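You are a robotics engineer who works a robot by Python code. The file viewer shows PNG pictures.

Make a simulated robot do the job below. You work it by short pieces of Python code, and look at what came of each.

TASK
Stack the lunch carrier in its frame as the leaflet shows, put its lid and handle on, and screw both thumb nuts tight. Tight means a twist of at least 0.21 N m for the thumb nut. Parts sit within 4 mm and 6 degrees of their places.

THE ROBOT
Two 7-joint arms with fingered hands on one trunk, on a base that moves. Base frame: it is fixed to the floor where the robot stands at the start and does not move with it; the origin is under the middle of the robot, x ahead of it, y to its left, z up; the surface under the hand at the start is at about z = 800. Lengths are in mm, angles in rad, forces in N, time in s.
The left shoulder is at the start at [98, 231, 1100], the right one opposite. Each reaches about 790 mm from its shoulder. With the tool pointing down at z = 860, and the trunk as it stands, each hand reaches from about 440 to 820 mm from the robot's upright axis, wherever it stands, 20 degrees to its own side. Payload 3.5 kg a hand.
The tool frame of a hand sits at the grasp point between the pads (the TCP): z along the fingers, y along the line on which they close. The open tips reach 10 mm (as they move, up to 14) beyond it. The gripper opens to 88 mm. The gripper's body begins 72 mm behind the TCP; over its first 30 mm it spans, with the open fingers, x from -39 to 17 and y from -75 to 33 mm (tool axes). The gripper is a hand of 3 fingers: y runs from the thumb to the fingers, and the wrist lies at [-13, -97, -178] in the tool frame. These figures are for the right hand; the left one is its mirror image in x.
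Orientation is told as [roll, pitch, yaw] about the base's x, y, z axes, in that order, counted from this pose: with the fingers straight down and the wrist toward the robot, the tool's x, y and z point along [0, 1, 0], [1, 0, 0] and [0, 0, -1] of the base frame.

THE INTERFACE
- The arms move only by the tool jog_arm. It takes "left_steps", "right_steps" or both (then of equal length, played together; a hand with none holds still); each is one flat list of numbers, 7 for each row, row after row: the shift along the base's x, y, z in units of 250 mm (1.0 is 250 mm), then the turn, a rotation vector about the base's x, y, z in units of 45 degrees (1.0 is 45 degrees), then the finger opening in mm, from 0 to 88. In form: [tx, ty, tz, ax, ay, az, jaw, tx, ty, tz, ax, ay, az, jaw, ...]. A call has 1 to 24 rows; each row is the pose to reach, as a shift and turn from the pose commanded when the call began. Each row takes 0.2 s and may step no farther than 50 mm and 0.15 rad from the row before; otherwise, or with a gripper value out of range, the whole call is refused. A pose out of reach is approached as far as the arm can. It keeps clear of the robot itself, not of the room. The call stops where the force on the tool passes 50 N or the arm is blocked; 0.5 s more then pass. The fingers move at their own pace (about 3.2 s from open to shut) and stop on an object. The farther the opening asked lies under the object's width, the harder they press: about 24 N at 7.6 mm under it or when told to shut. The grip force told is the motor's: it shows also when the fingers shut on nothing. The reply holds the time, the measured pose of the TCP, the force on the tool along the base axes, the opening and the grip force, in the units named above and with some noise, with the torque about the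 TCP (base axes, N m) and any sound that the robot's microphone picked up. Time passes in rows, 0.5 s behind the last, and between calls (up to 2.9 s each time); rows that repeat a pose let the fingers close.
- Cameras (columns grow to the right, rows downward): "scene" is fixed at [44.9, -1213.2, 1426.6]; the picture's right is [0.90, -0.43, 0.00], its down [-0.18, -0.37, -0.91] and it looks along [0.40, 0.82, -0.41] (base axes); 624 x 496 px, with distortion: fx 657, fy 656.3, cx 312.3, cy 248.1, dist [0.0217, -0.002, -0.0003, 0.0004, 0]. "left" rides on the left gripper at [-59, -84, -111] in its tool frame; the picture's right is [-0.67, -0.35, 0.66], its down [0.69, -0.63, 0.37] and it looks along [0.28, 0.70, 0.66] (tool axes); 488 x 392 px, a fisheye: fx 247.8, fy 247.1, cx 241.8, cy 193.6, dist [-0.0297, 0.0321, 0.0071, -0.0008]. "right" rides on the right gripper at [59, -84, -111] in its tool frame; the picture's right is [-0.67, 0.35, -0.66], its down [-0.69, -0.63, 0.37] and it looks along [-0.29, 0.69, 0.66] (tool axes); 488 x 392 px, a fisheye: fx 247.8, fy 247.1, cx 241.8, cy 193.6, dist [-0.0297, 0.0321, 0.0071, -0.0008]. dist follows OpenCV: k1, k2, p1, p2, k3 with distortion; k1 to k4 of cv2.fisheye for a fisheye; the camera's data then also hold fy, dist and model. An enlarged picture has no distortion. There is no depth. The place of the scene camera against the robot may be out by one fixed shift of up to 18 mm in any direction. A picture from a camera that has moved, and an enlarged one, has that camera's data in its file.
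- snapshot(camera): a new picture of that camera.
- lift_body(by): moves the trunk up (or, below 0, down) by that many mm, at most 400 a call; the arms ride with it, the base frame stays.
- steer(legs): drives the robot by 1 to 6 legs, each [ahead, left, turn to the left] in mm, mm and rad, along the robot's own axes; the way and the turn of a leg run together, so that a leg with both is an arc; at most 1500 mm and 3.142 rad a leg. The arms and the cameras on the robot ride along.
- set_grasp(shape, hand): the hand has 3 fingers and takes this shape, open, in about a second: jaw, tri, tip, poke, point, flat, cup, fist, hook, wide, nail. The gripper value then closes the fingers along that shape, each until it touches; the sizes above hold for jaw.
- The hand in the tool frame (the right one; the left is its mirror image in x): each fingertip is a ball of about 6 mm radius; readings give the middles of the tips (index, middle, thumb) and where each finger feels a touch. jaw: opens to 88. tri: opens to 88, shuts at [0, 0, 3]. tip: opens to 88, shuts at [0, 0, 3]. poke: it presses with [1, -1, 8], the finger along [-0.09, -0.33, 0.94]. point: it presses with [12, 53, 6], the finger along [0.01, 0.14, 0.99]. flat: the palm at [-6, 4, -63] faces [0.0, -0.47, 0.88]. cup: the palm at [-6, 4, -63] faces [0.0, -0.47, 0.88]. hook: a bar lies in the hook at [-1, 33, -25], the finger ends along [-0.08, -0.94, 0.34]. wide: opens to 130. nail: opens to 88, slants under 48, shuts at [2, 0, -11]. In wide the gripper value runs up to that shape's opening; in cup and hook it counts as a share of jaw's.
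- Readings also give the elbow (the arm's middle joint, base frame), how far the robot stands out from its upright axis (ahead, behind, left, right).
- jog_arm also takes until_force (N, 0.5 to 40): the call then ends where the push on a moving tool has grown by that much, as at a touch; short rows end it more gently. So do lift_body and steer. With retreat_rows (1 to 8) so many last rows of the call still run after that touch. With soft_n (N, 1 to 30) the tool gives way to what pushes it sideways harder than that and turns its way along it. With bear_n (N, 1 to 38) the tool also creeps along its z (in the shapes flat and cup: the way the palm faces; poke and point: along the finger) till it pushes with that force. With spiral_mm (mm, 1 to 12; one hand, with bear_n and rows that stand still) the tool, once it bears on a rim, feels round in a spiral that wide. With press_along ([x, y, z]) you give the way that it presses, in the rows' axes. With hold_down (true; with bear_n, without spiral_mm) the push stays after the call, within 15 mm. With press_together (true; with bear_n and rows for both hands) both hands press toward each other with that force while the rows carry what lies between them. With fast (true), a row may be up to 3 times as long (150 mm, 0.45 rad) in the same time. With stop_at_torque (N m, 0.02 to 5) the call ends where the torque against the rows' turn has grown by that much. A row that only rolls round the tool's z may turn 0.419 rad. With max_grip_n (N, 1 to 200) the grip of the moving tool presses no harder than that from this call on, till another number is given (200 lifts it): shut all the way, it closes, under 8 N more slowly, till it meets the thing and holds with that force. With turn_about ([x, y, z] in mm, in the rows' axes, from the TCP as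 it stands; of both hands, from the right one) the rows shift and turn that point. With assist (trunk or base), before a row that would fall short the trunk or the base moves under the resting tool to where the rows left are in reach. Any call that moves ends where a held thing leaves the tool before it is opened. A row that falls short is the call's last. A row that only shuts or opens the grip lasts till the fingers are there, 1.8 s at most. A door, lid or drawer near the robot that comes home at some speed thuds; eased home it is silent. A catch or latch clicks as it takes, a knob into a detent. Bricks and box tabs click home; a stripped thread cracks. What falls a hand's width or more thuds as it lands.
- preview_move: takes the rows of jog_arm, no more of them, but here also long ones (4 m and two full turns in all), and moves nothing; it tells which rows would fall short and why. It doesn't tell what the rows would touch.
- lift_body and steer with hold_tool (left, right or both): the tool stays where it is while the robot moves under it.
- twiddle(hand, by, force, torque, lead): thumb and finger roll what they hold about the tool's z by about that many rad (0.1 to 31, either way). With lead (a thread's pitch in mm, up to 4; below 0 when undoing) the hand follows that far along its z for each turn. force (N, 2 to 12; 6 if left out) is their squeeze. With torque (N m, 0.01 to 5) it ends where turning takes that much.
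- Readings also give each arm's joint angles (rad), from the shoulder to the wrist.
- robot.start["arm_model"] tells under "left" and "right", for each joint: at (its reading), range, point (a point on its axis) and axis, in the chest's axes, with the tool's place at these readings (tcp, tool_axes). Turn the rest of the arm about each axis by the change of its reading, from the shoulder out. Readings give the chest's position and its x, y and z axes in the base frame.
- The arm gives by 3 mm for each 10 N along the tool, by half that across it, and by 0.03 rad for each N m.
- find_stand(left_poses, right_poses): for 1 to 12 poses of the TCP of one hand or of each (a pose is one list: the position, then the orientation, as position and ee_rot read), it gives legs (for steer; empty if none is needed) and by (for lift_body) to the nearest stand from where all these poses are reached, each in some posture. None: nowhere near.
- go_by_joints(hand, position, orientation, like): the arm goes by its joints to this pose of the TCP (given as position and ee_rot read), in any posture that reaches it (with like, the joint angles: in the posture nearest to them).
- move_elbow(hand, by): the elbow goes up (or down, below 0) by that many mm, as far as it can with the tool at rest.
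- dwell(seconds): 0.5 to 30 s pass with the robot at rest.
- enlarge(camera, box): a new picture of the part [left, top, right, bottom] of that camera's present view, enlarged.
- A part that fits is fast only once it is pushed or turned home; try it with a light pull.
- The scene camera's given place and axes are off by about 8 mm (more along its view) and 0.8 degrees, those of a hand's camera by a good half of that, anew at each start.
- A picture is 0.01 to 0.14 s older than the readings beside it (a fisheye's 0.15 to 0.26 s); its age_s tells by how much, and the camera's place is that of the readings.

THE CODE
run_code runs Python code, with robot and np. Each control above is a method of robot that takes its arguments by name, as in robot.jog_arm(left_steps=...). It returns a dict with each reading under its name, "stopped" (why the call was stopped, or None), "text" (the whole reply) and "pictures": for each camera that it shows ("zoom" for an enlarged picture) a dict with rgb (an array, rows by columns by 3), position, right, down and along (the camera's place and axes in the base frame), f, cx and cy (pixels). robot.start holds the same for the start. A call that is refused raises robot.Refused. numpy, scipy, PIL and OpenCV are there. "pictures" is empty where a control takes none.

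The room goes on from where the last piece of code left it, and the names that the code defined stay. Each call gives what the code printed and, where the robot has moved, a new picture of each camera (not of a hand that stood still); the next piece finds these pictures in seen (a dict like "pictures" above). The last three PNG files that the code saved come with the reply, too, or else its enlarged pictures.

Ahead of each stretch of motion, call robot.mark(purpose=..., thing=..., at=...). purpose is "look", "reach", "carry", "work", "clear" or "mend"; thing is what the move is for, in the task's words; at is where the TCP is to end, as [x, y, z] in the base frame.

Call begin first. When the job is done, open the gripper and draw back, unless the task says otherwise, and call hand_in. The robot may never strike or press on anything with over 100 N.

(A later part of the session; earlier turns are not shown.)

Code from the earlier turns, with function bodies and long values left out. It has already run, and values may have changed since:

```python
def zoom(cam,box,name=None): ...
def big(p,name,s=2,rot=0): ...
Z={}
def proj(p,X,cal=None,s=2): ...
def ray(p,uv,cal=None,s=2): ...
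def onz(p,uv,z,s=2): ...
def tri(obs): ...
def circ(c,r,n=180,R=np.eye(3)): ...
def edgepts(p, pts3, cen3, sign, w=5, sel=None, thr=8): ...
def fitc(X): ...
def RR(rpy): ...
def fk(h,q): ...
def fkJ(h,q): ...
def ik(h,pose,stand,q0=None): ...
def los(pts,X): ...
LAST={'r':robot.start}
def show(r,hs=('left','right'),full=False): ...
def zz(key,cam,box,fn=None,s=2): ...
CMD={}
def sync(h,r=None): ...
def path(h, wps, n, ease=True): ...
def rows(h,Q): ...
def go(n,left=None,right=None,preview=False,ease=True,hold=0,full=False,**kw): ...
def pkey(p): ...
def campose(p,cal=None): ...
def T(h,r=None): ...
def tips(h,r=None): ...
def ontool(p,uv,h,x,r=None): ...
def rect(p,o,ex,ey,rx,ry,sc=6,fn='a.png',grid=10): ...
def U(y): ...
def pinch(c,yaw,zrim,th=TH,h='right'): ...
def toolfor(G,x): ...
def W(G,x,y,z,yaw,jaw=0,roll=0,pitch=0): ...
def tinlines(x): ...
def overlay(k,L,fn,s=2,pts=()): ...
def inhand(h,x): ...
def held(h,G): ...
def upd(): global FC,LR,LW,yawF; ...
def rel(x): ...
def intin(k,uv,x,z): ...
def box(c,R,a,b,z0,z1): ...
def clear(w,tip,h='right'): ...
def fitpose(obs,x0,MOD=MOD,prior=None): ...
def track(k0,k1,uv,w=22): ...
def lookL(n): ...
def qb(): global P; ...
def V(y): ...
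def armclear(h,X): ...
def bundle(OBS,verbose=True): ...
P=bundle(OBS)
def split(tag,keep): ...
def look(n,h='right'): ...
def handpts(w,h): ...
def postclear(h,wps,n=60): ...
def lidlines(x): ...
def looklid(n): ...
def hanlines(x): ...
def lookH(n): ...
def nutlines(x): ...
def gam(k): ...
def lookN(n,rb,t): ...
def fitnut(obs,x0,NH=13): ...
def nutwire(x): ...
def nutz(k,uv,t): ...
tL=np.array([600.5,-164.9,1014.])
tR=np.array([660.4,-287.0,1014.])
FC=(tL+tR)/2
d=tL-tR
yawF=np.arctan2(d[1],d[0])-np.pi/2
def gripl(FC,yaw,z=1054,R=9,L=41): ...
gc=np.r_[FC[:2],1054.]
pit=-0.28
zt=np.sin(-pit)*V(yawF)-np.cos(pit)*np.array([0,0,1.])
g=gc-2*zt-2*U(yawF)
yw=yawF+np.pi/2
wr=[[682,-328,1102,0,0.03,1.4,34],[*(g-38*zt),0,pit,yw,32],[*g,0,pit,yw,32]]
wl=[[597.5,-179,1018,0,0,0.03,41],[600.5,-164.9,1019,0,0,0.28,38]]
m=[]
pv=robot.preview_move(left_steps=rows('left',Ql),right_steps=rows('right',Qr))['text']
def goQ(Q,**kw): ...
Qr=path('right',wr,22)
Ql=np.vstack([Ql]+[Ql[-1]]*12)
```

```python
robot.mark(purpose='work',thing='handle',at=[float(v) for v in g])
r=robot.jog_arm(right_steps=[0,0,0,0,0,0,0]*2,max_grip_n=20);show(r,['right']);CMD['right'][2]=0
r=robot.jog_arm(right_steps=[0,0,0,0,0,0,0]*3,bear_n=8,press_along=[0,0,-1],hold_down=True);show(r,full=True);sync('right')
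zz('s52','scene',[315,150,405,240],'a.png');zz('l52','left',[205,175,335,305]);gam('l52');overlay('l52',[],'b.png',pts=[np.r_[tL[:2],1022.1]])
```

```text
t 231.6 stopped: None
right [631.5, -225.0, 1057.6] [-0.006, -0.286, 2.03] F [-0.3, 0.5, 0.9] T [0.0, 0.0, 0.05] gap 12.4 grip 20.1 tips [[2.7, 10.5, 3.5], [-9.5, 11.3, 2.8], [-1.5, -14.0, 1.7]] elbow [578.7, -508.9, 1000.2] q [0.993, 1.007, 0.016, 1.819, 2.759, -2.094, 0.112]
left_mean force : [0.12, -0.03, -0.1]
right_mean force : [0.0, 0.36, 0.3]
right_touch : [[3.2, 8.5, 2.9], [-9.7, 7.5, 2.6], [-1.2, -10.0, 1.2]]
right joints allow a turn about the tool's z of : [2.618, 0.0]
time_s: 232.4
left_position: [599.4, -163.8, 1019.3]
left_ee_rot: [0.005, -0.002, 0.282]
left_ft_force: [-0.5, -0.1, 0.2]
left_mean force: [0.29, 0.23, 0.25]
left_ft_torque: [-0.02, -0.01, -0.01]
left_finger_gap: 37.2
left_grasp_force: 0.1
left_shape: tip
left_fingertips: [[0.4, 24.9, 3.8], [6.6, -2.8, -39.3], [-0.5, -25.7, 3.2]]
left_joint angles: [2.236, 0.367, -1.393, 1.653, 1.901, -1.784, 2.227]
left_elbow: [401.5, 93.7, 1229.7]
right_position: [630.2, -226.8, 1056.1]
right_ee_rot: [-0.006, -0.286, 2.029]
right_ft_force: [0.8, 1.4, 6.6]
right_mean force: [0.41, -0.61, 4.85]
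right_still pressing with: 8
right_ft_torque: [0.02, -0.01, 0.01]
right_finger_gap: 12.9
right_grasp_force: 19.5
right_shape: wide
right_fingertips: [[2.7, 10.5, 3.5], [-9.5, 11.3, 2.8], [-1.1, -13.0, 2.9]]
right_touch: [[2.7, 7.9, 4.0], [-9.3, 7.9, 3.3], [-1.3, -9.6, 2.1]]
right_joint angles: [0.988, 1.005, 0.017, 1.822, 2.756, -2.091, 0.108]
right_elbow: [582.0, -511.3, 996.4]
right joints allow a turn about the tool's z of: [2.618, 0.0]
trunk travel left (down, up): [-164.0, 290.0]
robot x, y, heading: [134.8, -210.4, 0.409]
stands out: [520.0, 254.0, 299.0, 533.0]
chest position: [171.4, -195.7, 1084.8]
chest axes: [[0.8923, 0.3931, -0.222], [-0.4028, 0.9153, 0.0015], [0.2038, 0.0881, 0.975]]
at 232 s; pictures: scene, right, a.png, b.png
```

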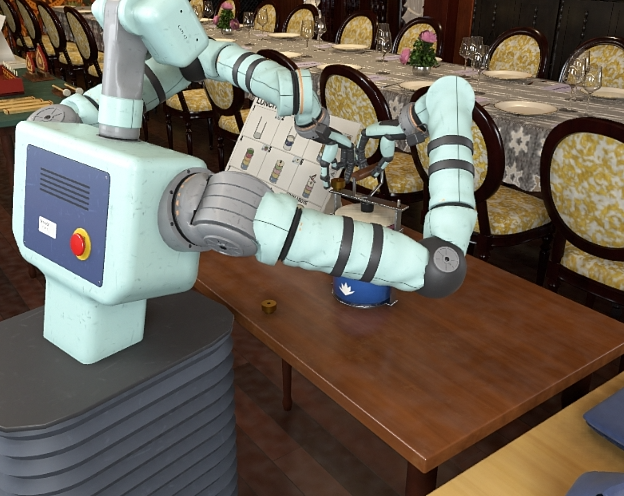

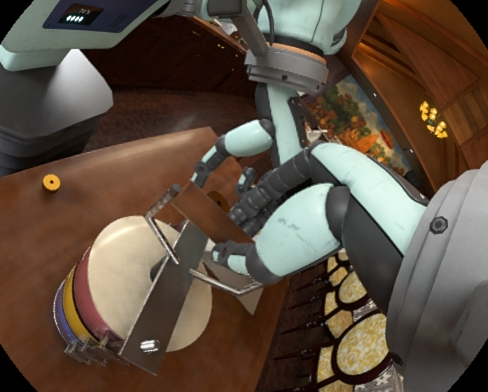

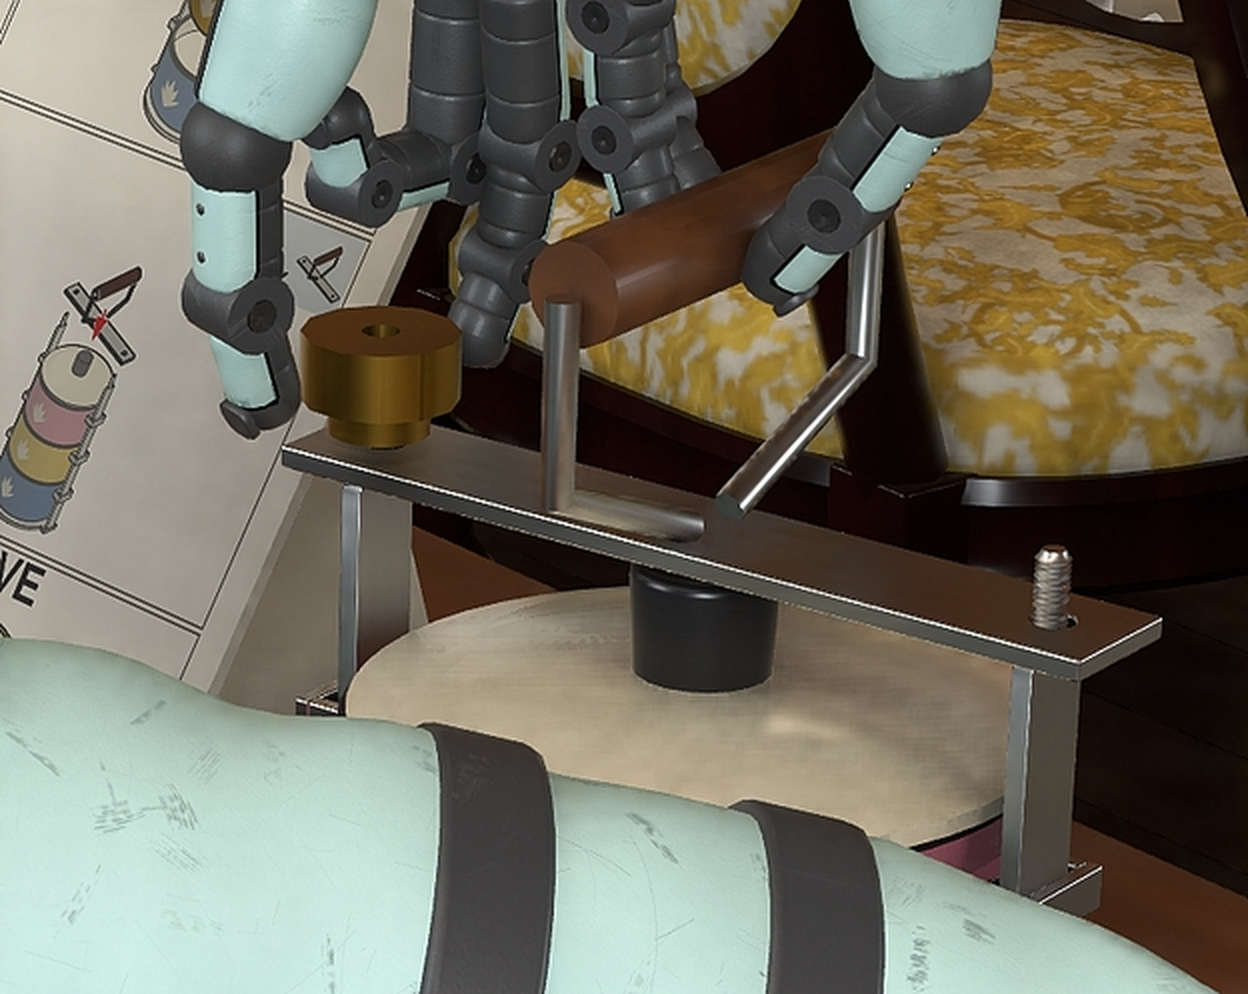

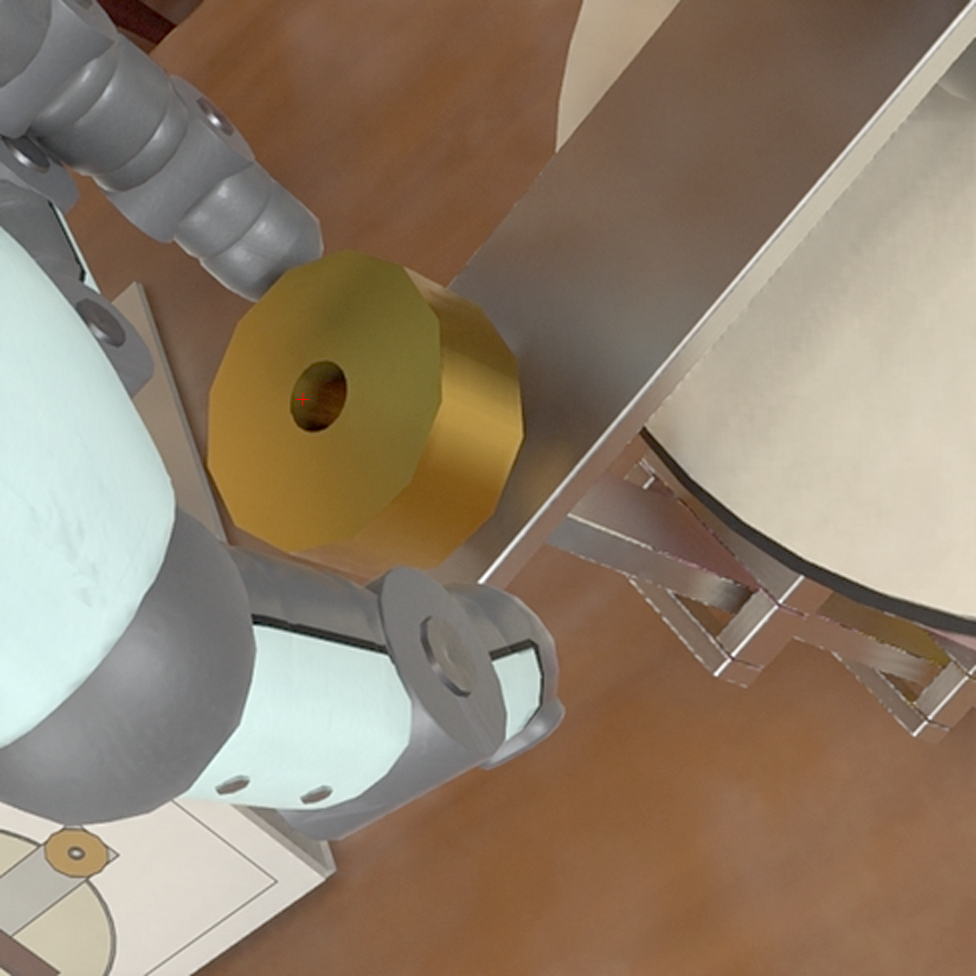

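```python
hn=onz(Z['l52'],(319,396),1022.1);print(hn,tri([('l52',(319,396)),('s52',(380,329))]))
dd=hn[:2]-np.array(r['left_position'][:2]);print(dd)
robot.mark(purpose='work',thing='thumb nut',at=[float(hn[0]),float(hn[1]),1017.5])
c=CMD['left'];go(1,left=[[c[0][0]+dd[0],c[0][1]+dd[1],c[0][2],*c[1],34]])
r=robot.twiddle(hand='left',by=5,force=6,torque=0.27,lead=1.0);show(r)
zz('s53','scene',[315,150,405,240],'a.png');zz('l53','left',[205,175,335,305]);gam('l53');overlay('l53',[],'b.png',pts=[hn])
```

```text
[ 599.96 -166.81 1022.1 ] [ 599.08 -168.03 1023.78]
[ 0.56 -3.01]
t 233.1 stopped: None
left [601.0, -166.3, 1019.6] [0.005, -0.002, 0.282] F [-1.0, 0.3, -0.6] T [-0.01, 0.02, -0.02] gap 33.2 grip 0.0 tips [[0.1, 21.6, 3.1], [7.6, -3.0, -39.8], [0.3, -23.6, 1.6]] elbow [401.0, 86.5, 1227.4] q [2.238, 0.356, -1.393, 1.639, 1.901, -1.784, 2.224]
right_still pressing with : 8
right_touch : [[2.8, 8.6, 2.7], [-9.8, 7.4, 3.0], [-1.2, -9.9, 1.6]]
left joints allow a turn about the tool's z of : [2.618, -0.349]
t 297.5 stopped: it turns too hard, or the strokes slip, at about 0.05 N m
left [607.0, -176.8, 1021.2] [-0.006, -0.009, 0.603] F [0.8, 0.0, -0.7] T [0.01, -0.03, 0.02] gap 43.6 grip 0.0 tips [[-0.4, 28.0, 2.9], [7.0, -2.6, -39.8], [-0.3, -29.2, 2.1]] elbow [415.8, 45.8, 1194.8] q [2.192, 0.195, -1.281, 1.457, 2.063, -2.201, 2.646]
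right [629.4, -223.6, 1055.3] [-0.006, -0.287, 2.028] F [-2.3, 5.0, 8.4] T [0.01, -0.01, 0.06] gap 14.3 grip 20.5 tips [[5.2, 12.1, 3.4], [-8.2, 13.3, 2.5], [0.3, -12.2, 2.3]] elbow [581.2, -510.7, 996.4] q [0.993, 1.014, 0.016, 1.824, 2.761, -2.082, 0.105]
right_still pressing with : 8
right_touch : [[4.6, 8.7, 2.6], [-7.4, 10.5, 1.3], [-0.2, -8.1, 1.9]]
fingers rolled : 4.922
strokes : 10
at 297 s; pictures: scene, left, a.png, b.png
```

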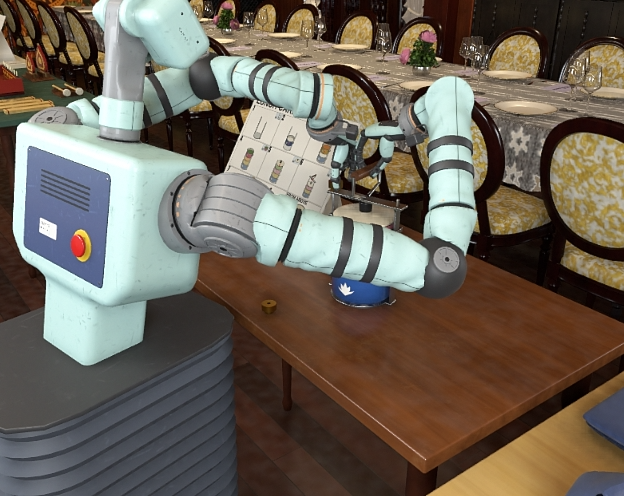

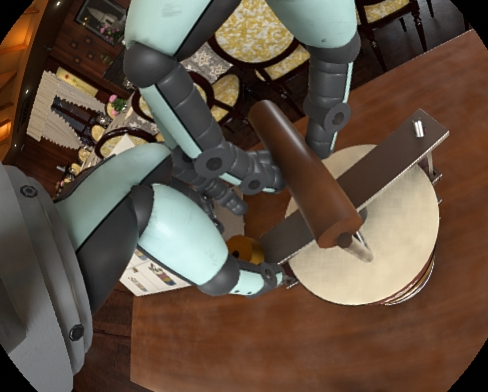

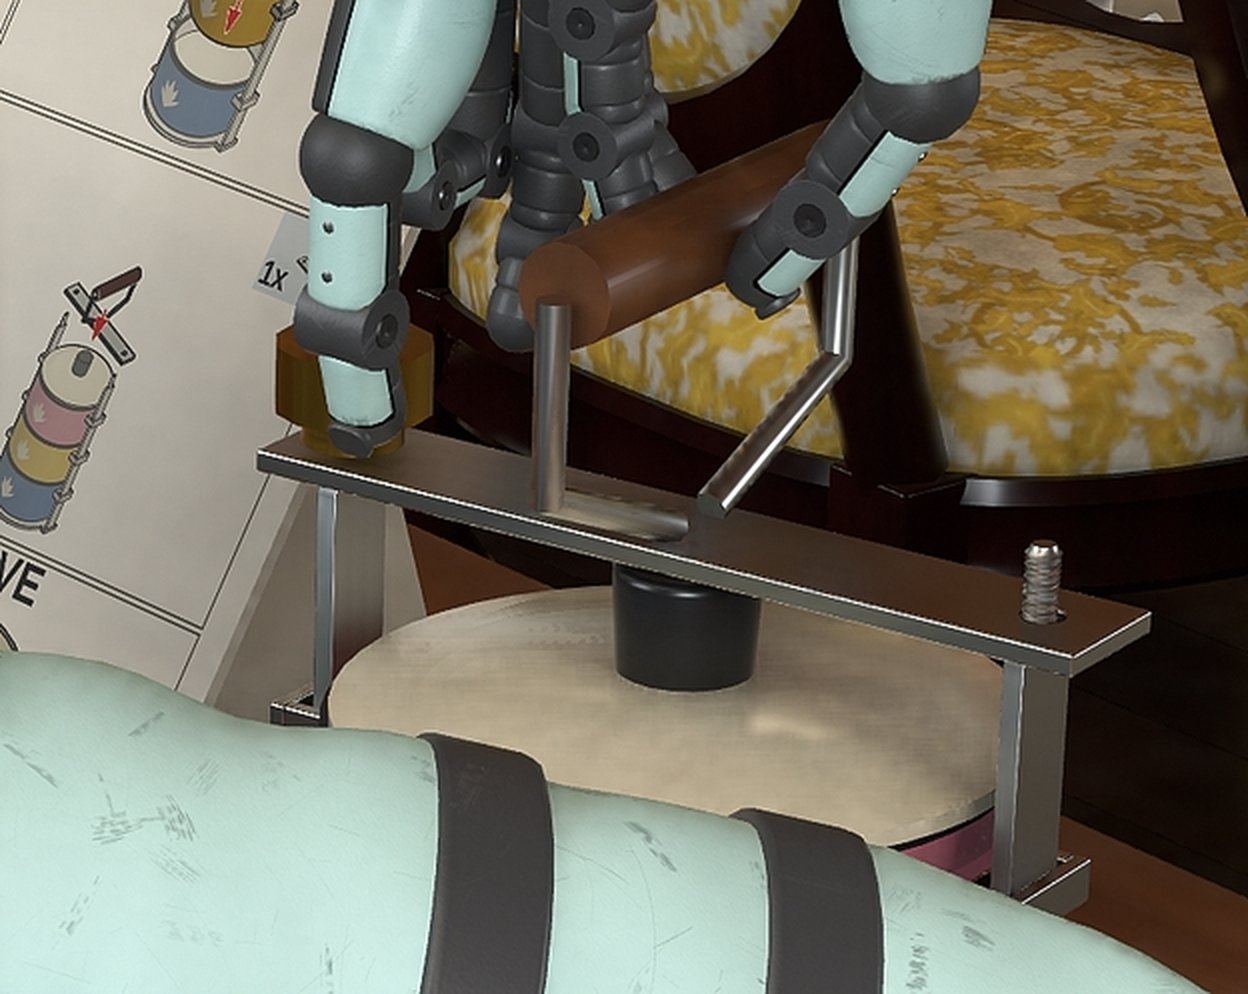

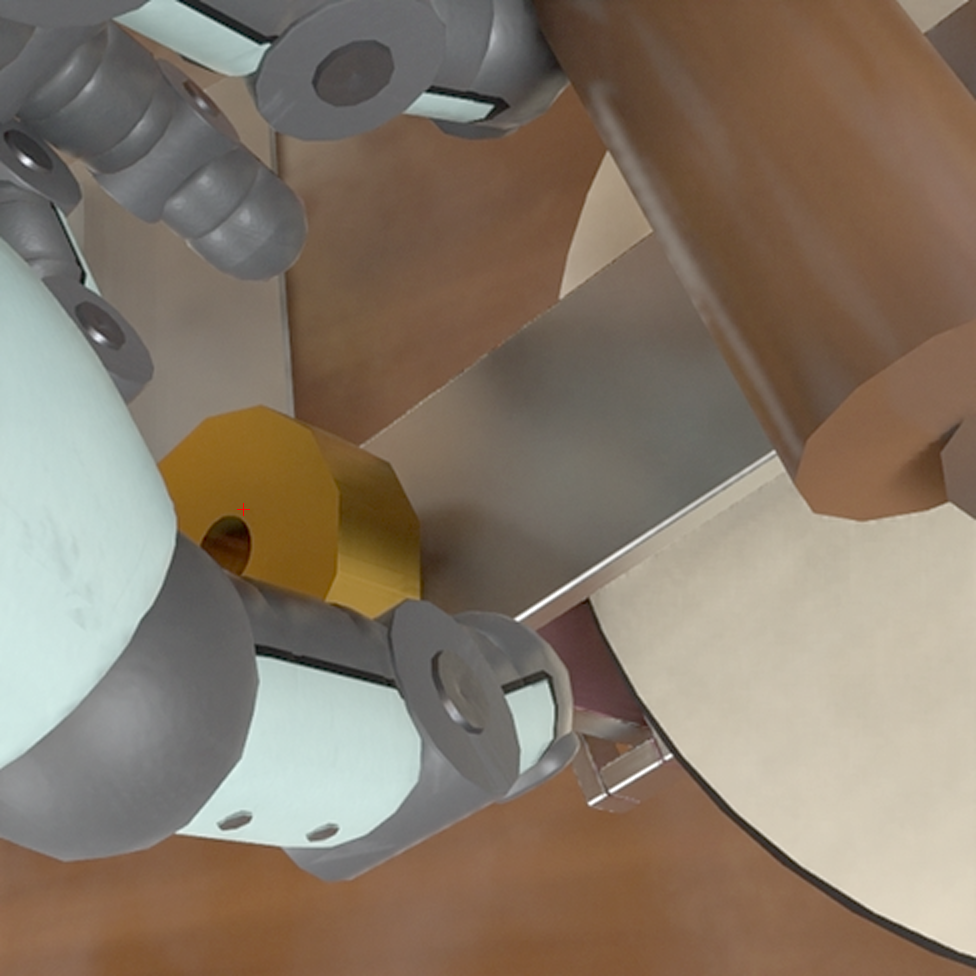

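```python
print(r['text'])
zz('s54','scene',[325,165,365,205],'a.png');zz('r54','right',[180,170,250,240]);gam('r54');overlay('r54',[],'b.png')
print([onz(Z['l53'],(224,553),z) for z in(1020,1021,1022)])
```

```text
time_s: 297.5
left_position: [607.0, -176.8, 1021.2]
left_ee_rot: [-0.006, -0.009, 0.603]
left_ft_force: [0.8, 0.0, -0.7]
left_ft_torque: [0.01, -0.03, 0.02]
left_finger_gap: 43.6
left_grasp_force: 0.0
left_shape: tip
left_fingertips: [[-0.4, 28.0, 2.9], [7.0, -2.6, -39.8], [-0.3, -29.2, 2.1]]
left_joint angles: [2.192, 0.195, -1.281, 1.457, 2.063, -2.201, 2.646]
left_elbow: [415.8, 45.8, 1194.8]
right_position: [629.4, -223.6, 1055.3]
right_ee_rot: [-0.006, -0.287, 2.028]
right_ft_force: [-2.3, 5.0, 8.4]
right_still pressing with: 8
right_ft_torque: [0.01, -0.01, 0.06]
right_finger_gap: 14.3
right_grasp_force: 20.5
right_shape: wide
right_fingertips: [[5.2, 12.1, 3.4], [-8.2, 13.3, 2.5], [0.3, -12.2, 2.3]]
right_touch: [[4.6, 8.7, 2.6], [-7.4, 10.5, 1.3], [-0.2, -8.1, 1.9]]
right_joint angles: [0.993, 1.014, 0.016, 1.824, 2.761, -2.082, 0.105]
right_elbow: [581.2, -510.7, 996.4]
trunk travel left (down, up): [-162.0, 292.0]
robot x, y, heading: [134.7, -210.3, 0.409]
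stands out: [520.0, 254.0, 307.0, 533.0]
chest position: [170.4, -194.1, 1081.4]
chest axes: [[0.8915, 0.3925, -0.2261], [-0.4029, 0.9152, 0.0003], [0.2071, 0.0908, 0.9741]]
fingers rolled: 4.922
strokes: 10
stopped: it turns too hard, or the strokes slip, at about 0.05 N m
[array([ 596.54, -163.06, 1020.  ]), array([ 596.28, -164.03, 1021.  ]), array([ 596.02, -165.  , 1022.  ])]
at 297 s; pictures: a.png, b.png
```

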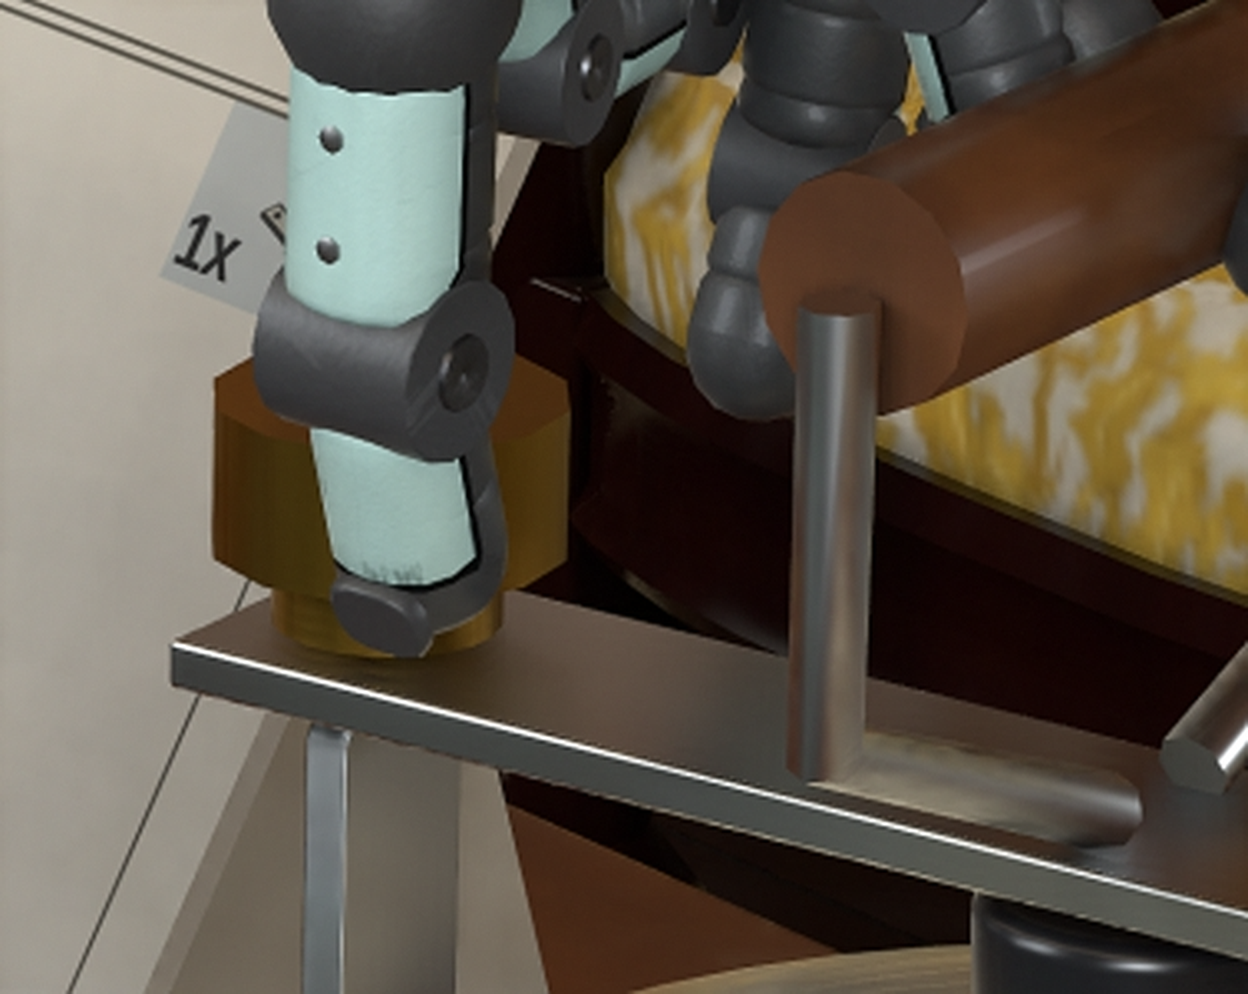

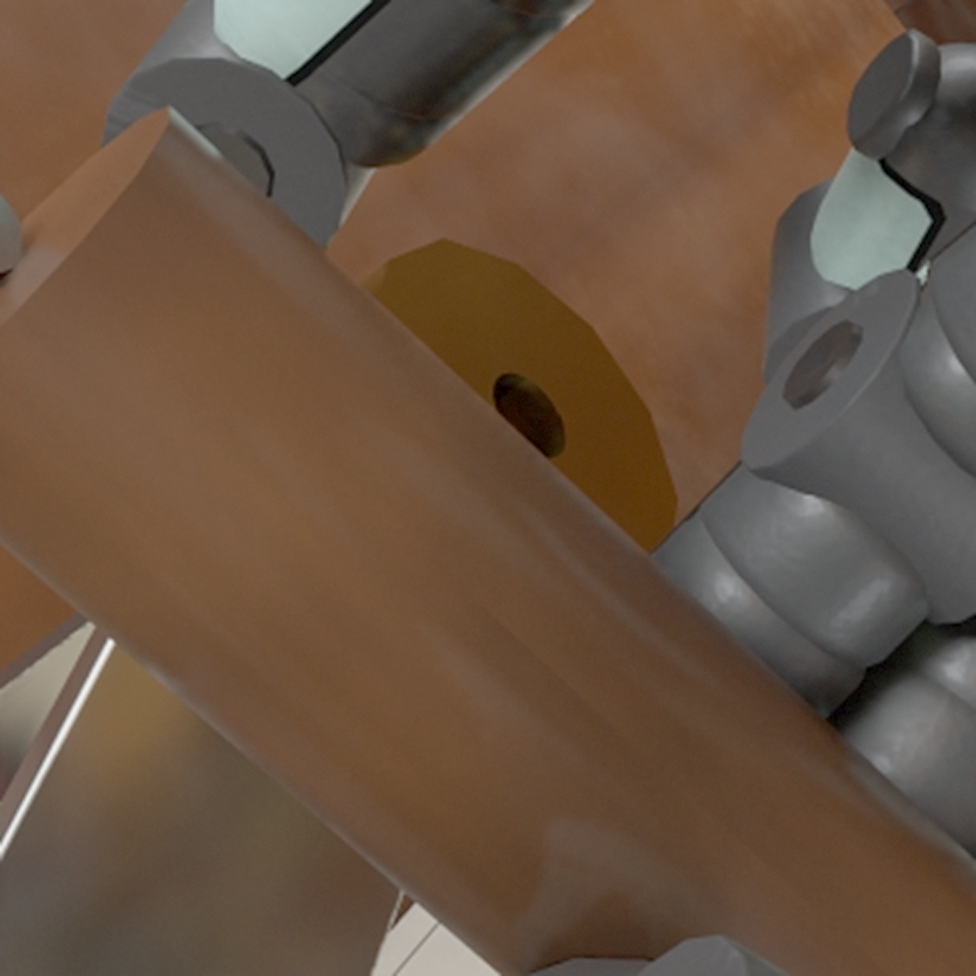

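```python
hn=tri([('l53',(224,553)),('r54',(529,415))]);print('hole',hn)
zz('l55','left',[380,90,460,170]);gam('l55');zz('r55','right',[110,305,190,385]);gam('r55')
overlay('l55',[],'b.png');overlay('r55',[],'c.png')
c=onz(Z['s54'],(174,644),1002.2);cR=onz(Z['s53'],(1071,657),1002.2);cL=onz(Z['s53'],(258,449),1002.2);d=cL-cR;yw_=np.arctan2(d[1],d[0])-np.pi/2;print(c,cL,cR,np.linalg.norm(d),yw_)
h0=c+13*U(yw_)-12*V(yw_);print(proj(Z['s54'],h0),nutz('s54',(388,621),h0),nutz('s54',(392,385),h0))
overlay('s54',[circ(h0,9,60),circ(h0+[0,0,18],14,60)],'a.png')
```

```text
hole [ 595.09 -167.95 1024.66]
[ 579.63 -161.27 1002.2 ] [ 580.2 -159.9 1002.2] [ 654.63 -303.64 1002.2 ] 161.87098363865715 0.4778126852226654
[399.45 631.54] [ 595.89 -165.53 1003.04] [ 595.85 -165.51 1022.12]
at 297 s; pictures: b.png, c.png, a.png
```

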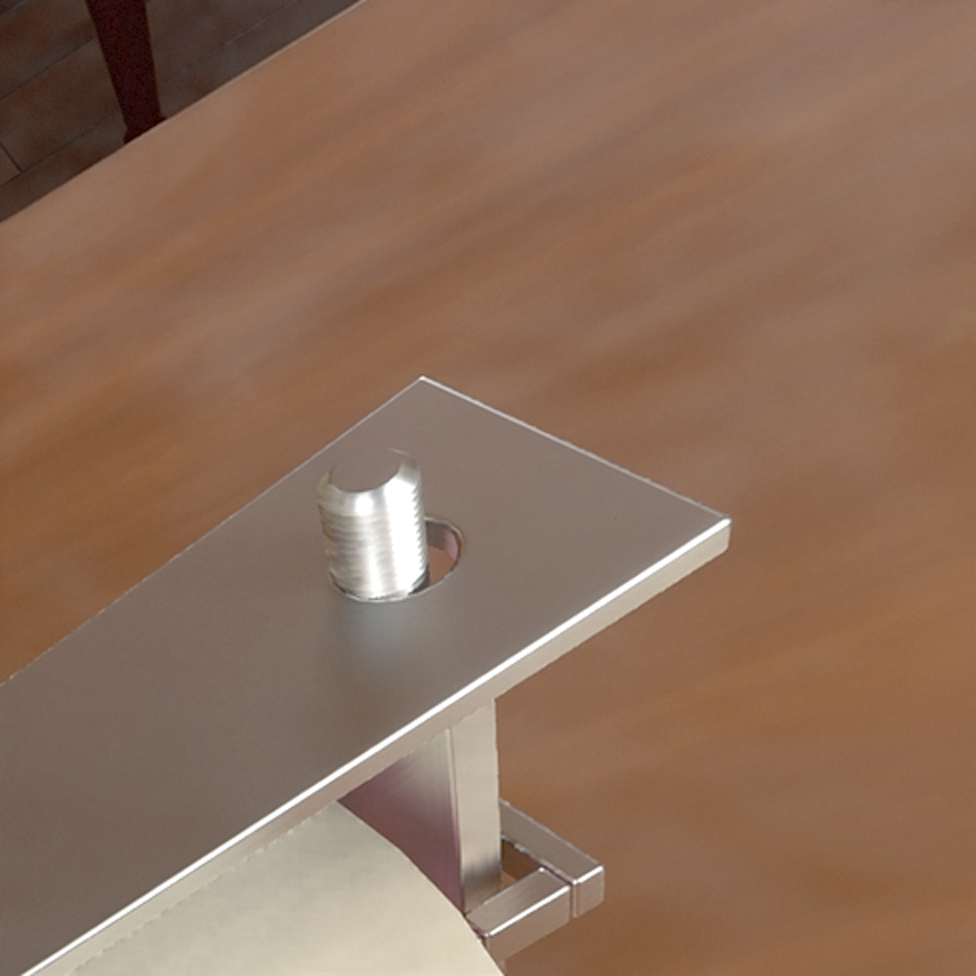

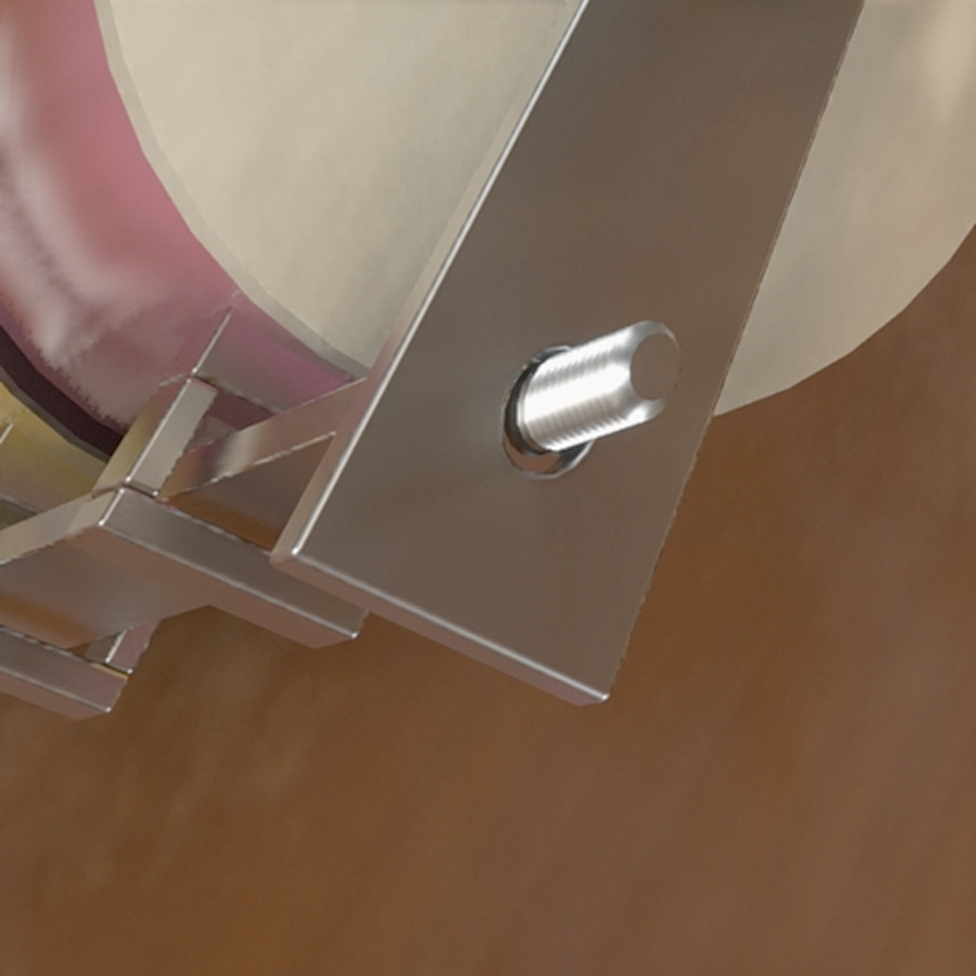

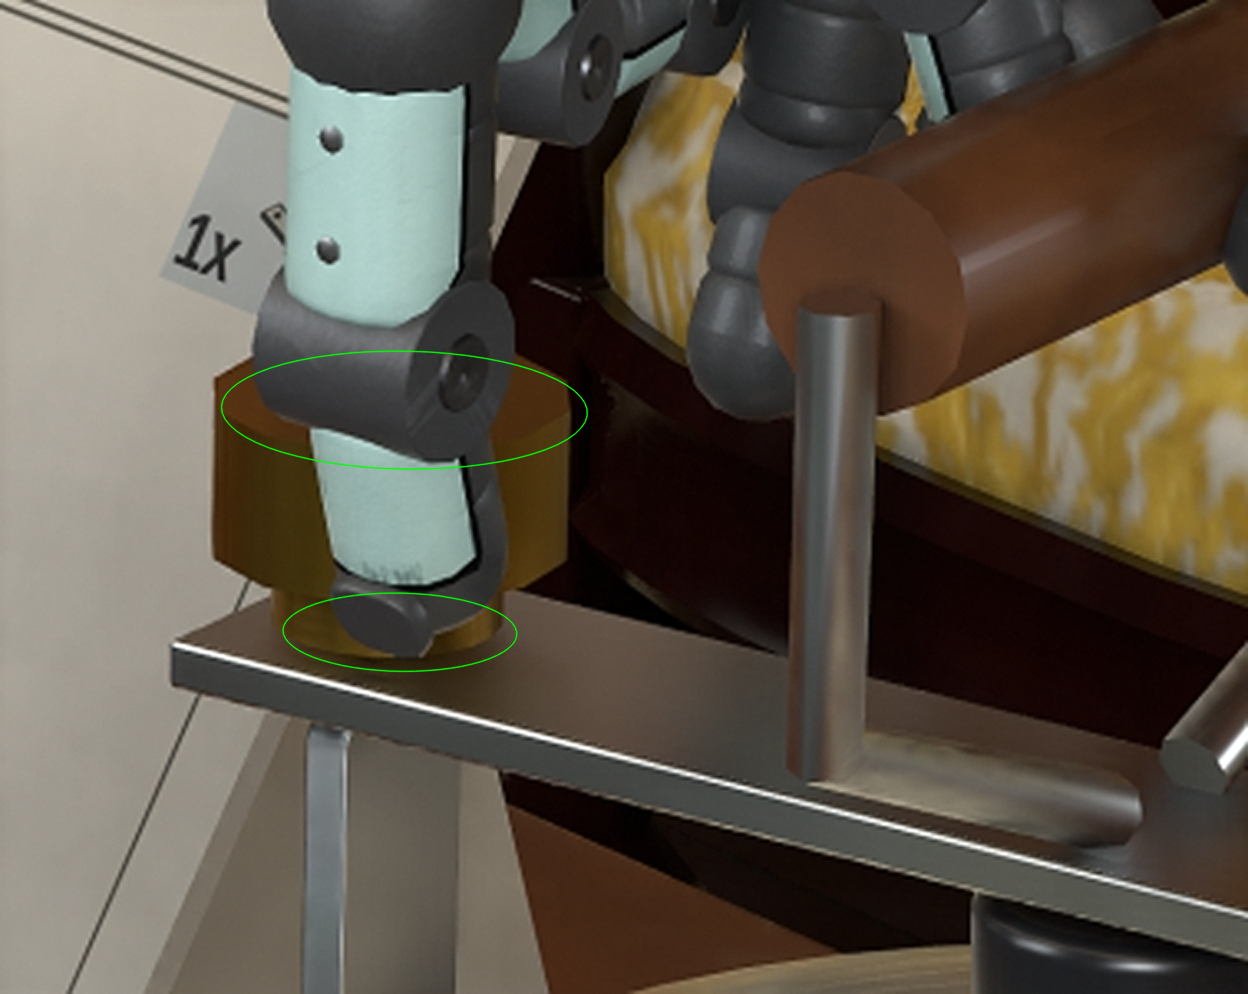

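```python
sync('left');CMD['left'][2]=44
hn=np.array([595.9,-165.2,1018.2])
def NW(h,c,yaw,jaw):
    s=-1.2 if h=='left' else 1.2
    return [*(c+s*V(yaw)),0,0,yaw,jaw]
robot.mark(purpose='mend',thing='thumb nut',at=[float(v) for v in hn])
go(3,left=[NW('left',hn,0.58,52)])
r=robot.set_grasp(shape='jaw',hand='left');show(r,['left']);CMD['left'][2]=88
r=robot.jog_arm(left_steps=[0,0,0,0,0,0,36]*2);show(r);CMD['left'][2]=36
zz('s56','scene',[315,130,405,220],'a.png');zz('l56','left',[205,175,335,305]);gam('l56');overlay('l56',[],'b.png',pts=[np.r_[hn[:2],1021.7]])
```

```text
t 298.5 stopped: None
left [597.2, -165.8, 1019.0] [0.004, -0.004, 0.578] F [0.2, 0.1, -0.7] T [0.01, -0.01, 0.0] gap 49.4 grip 0.0 tips [[0.2, 31.0, 2.6], [7.0, -2.6, -39.8], [0.0, -32.0, 1.7]] elbow [413.3, 62.8, 1195.4] q [2.182, 0.244, -1.286, 1.538, 2.07, -2.194, 2.651]
right_still pressing with : 8
right_touch : [[3.9, 8.8, 3.0], [-7.2, 9.9, 1.8], [0.4, -9.5, 2.0]]
left joints allow a turn about the tool's z of : [2.793, -0.175]
t 299.4 stopped: None
left [593.6, -168.3, 1024.7] [0.003, -0.014, 0.58] F [-6.1, -4.5, 16.0] T [0.25, -0.25, 0.0] gap 68.8 grip 0.1 tips [[-5.3, 48.3, 2.4], [9.9, 22.1, 0.5], [0.6, -48.4, 0.6]] elbow [412.9, 59.9, 1202.5] q [2.192, 0.244, -1.283, 1.532, 2.08, -2.201, 2.649]
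left_touch : [None, [5.8, 20.4, 6.6], None]
right_still pressing with : 8
right_touch : [[3.8, 9.3, 2.9], [-6.7, 10.0, 1.7], [1.2, -9.0, 1.6]]
t 301.3 stopped: None
left [596.6, -165.7, 1017.6] [0.005, -0.004, 0.581] F [0.6, 0.1, -0.9] T [0.02, -0.02, 0.01] gap 35.5 grip 0.0 tips [[-5.1, 24.2, 2.4], [10.6, 24.2, 3.5], [-0.3, -24.1, 2.9]] elbow [416.6, 63.6, 1196.8] q [2.182, 0.244, -1.286, 1.538, 2.072, -2.196, 2.651]
right [629.4, -225.3, 1054.7] [-0.007, -0.287, 2.033] F [-1.1, 4.9, 6.8] T [0.04, -0.01, 0.08] gap 13.5 grip 20.4 tips [[5.5, 11.4, 4.1], [-8.2, 13.3, 2.5], [0.4, -12.5, 1.8]] elbow [576.6, -510.2, 993.2] q [0.993, 1.014, 0.016, 1.824, 2.759, -2.084, 0.105]
left_mean force : [0.13, -0.01, -0.29]
right_mean force : [-1.03, 4.77, 7.73]
right_still pressing with : 8
right_touch : [[5.0, 9.2, 2.5], [-8.3, 9.5, 2.0], [0.7, -8.4, 2.1]]
left joints allow a turn about the tool's z of : [2.793, -0.175]
at 301 s; pictures: scene, left, a.png, b.png
```

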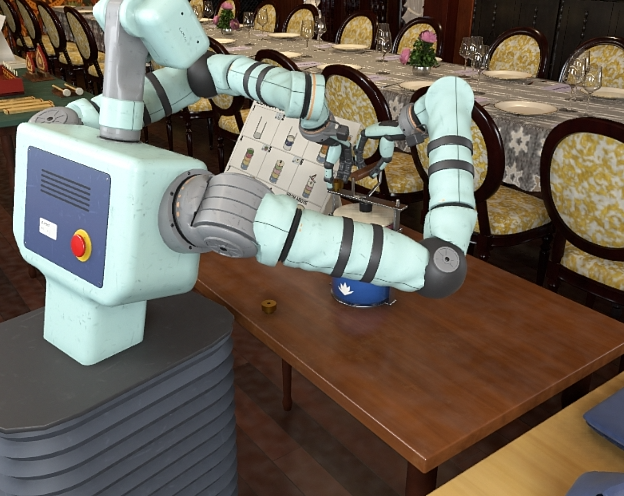

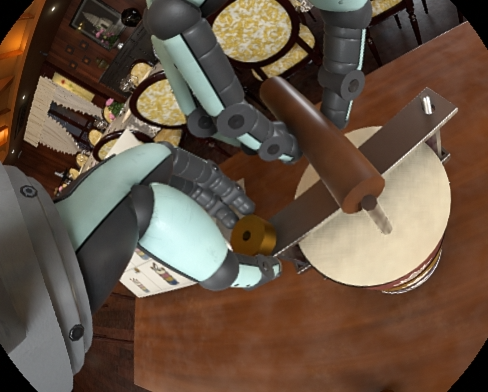

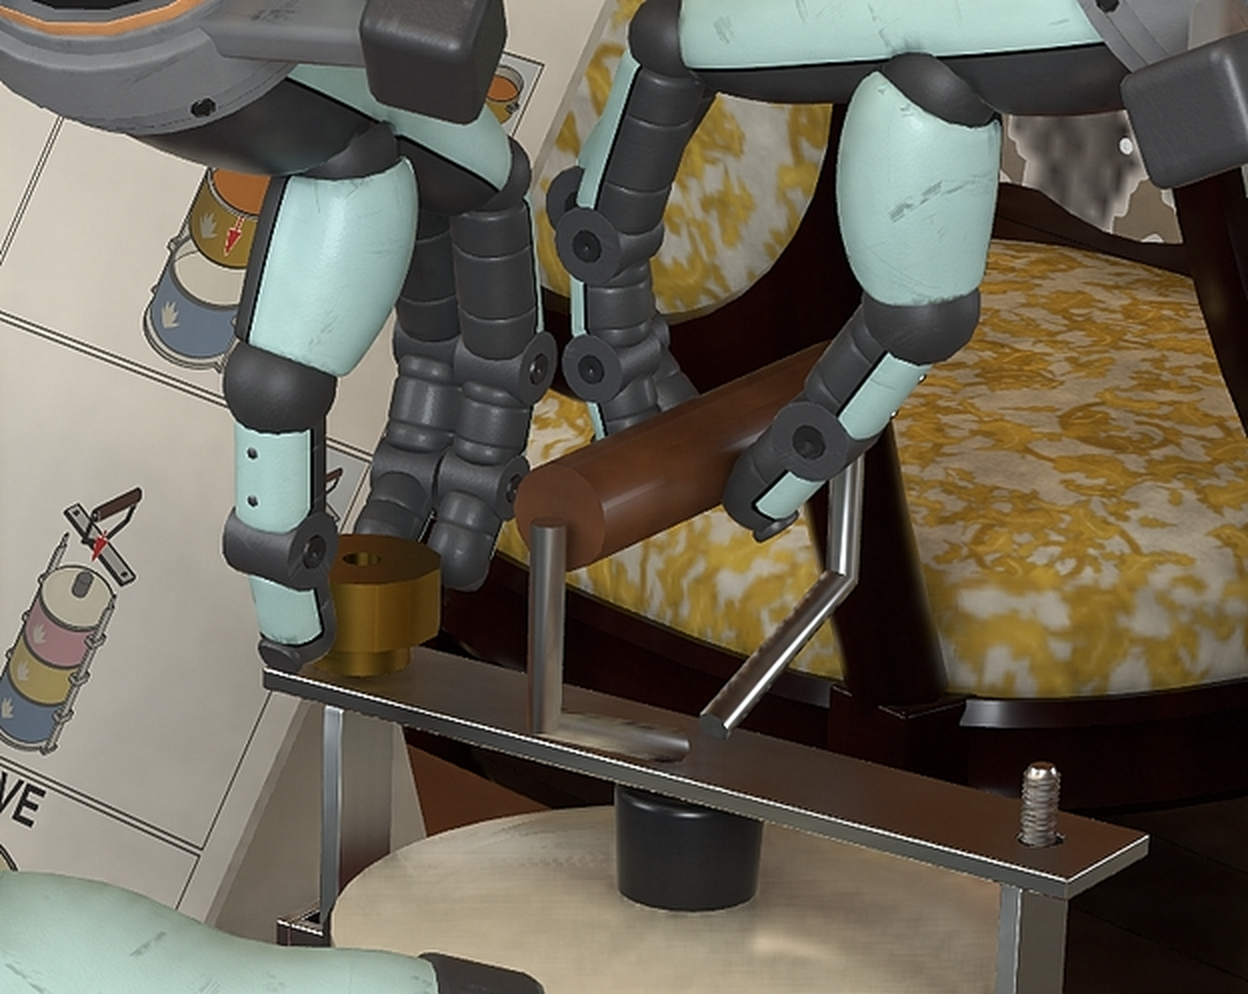

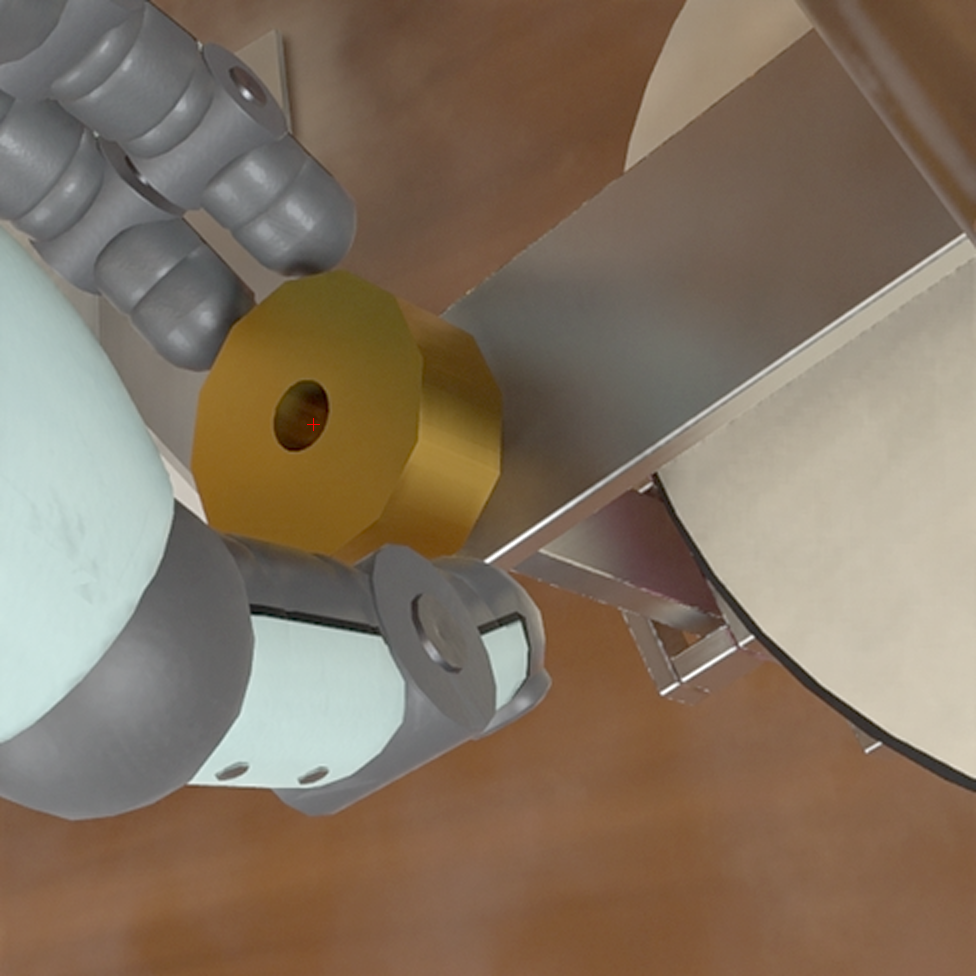

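```python
robot.mark(purpose='work',thing='thumb nut',at=[float(v) for v in hn])
def jaw(h,j,n=1,**kw):
    r=robot.jog_arm(**{h+'_steps':[0,0,0,0,0,0,j]*n},**kw);CMD[h][2]=j;LAST['r']=r;return r
def brief(r,h):
    o='left' if h=='right' else 'right'
    print(r['time_s'],r['stopped'],'|',r[h+'_position'],r[h+'_ee_rot'],'F',r[h+'_ft_force'],'T',r[h+'_ft_torque'],'gap',r[h+'_finger_gap'],'grip',r[h+'_grasp_force'],'tips',r[h+'_fingertips'],'| other F',r[o+'_ft_force'],'T',r[o+'_ft_torque'],{k:r[k] for k in r if 'sound' in k or 'hear' in k})
def turn(h,ang,n,j,**kw):
    s=1.2 if h=='left' else -1.2
    yaw=LAST['r'][h+'_ee_rot'][2];R=[]
    for i in range(1,n+1):R+=[0,0,0,0,0,ang*i/n/(np.pi/4),j]
    r=robot.jog_arm(**{h+'_steps':R},turn_about=[float(v) for v in s*V(yaw)],**kw);LAST['r']=r;sync(h);CMD[h][2]=j;brief(r,h);return r
r=jaw('left',0);brief(r,'left')
r=turn('left',-0.85,9,0,stop_at_torque=0.28)
zz('s57','scene',[315,130,405,220],'a.png');zz('l57','left',[205,175,335,305]);gam('l57');overlay('l57',[],'b.png',pts=[np.r_[hn[:2],1021.7]])
```

```text
302.8 None | [596.5, -166.0, 1017.4] [0.005, -0.004, 0.579] F [0.5, -0.2, 0.4] T [0.0, -0.03, -0.01] gap 21.5 grip 17.7 tips [[-4.5, 17.3, 3.0], [10.5, 17.1, 2.7], [0.0, -16.0, 1.9]] | other F [-2.4, 4.2, 7.7] T [-0.02, -0.05, 0.09] {}
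305.0 None | [594.9, -164.9, 1018.2] [0.005, -0.004, -0.267] F [0.3, 1.8, 0.0] T [-0.02, -0.05, 0.07] gap 19.3 grip 24.1 tips [[-3.9, 17.4, 2.9], [10.6, 15.7, 2.7], [-0.6, -15.2, 2.4]] | other F [-0.8, 1.7, 7.6] T [0.02, -0.05, 0.03] {}
at 305 s; pictures: scene, left, a.png, b.png
```

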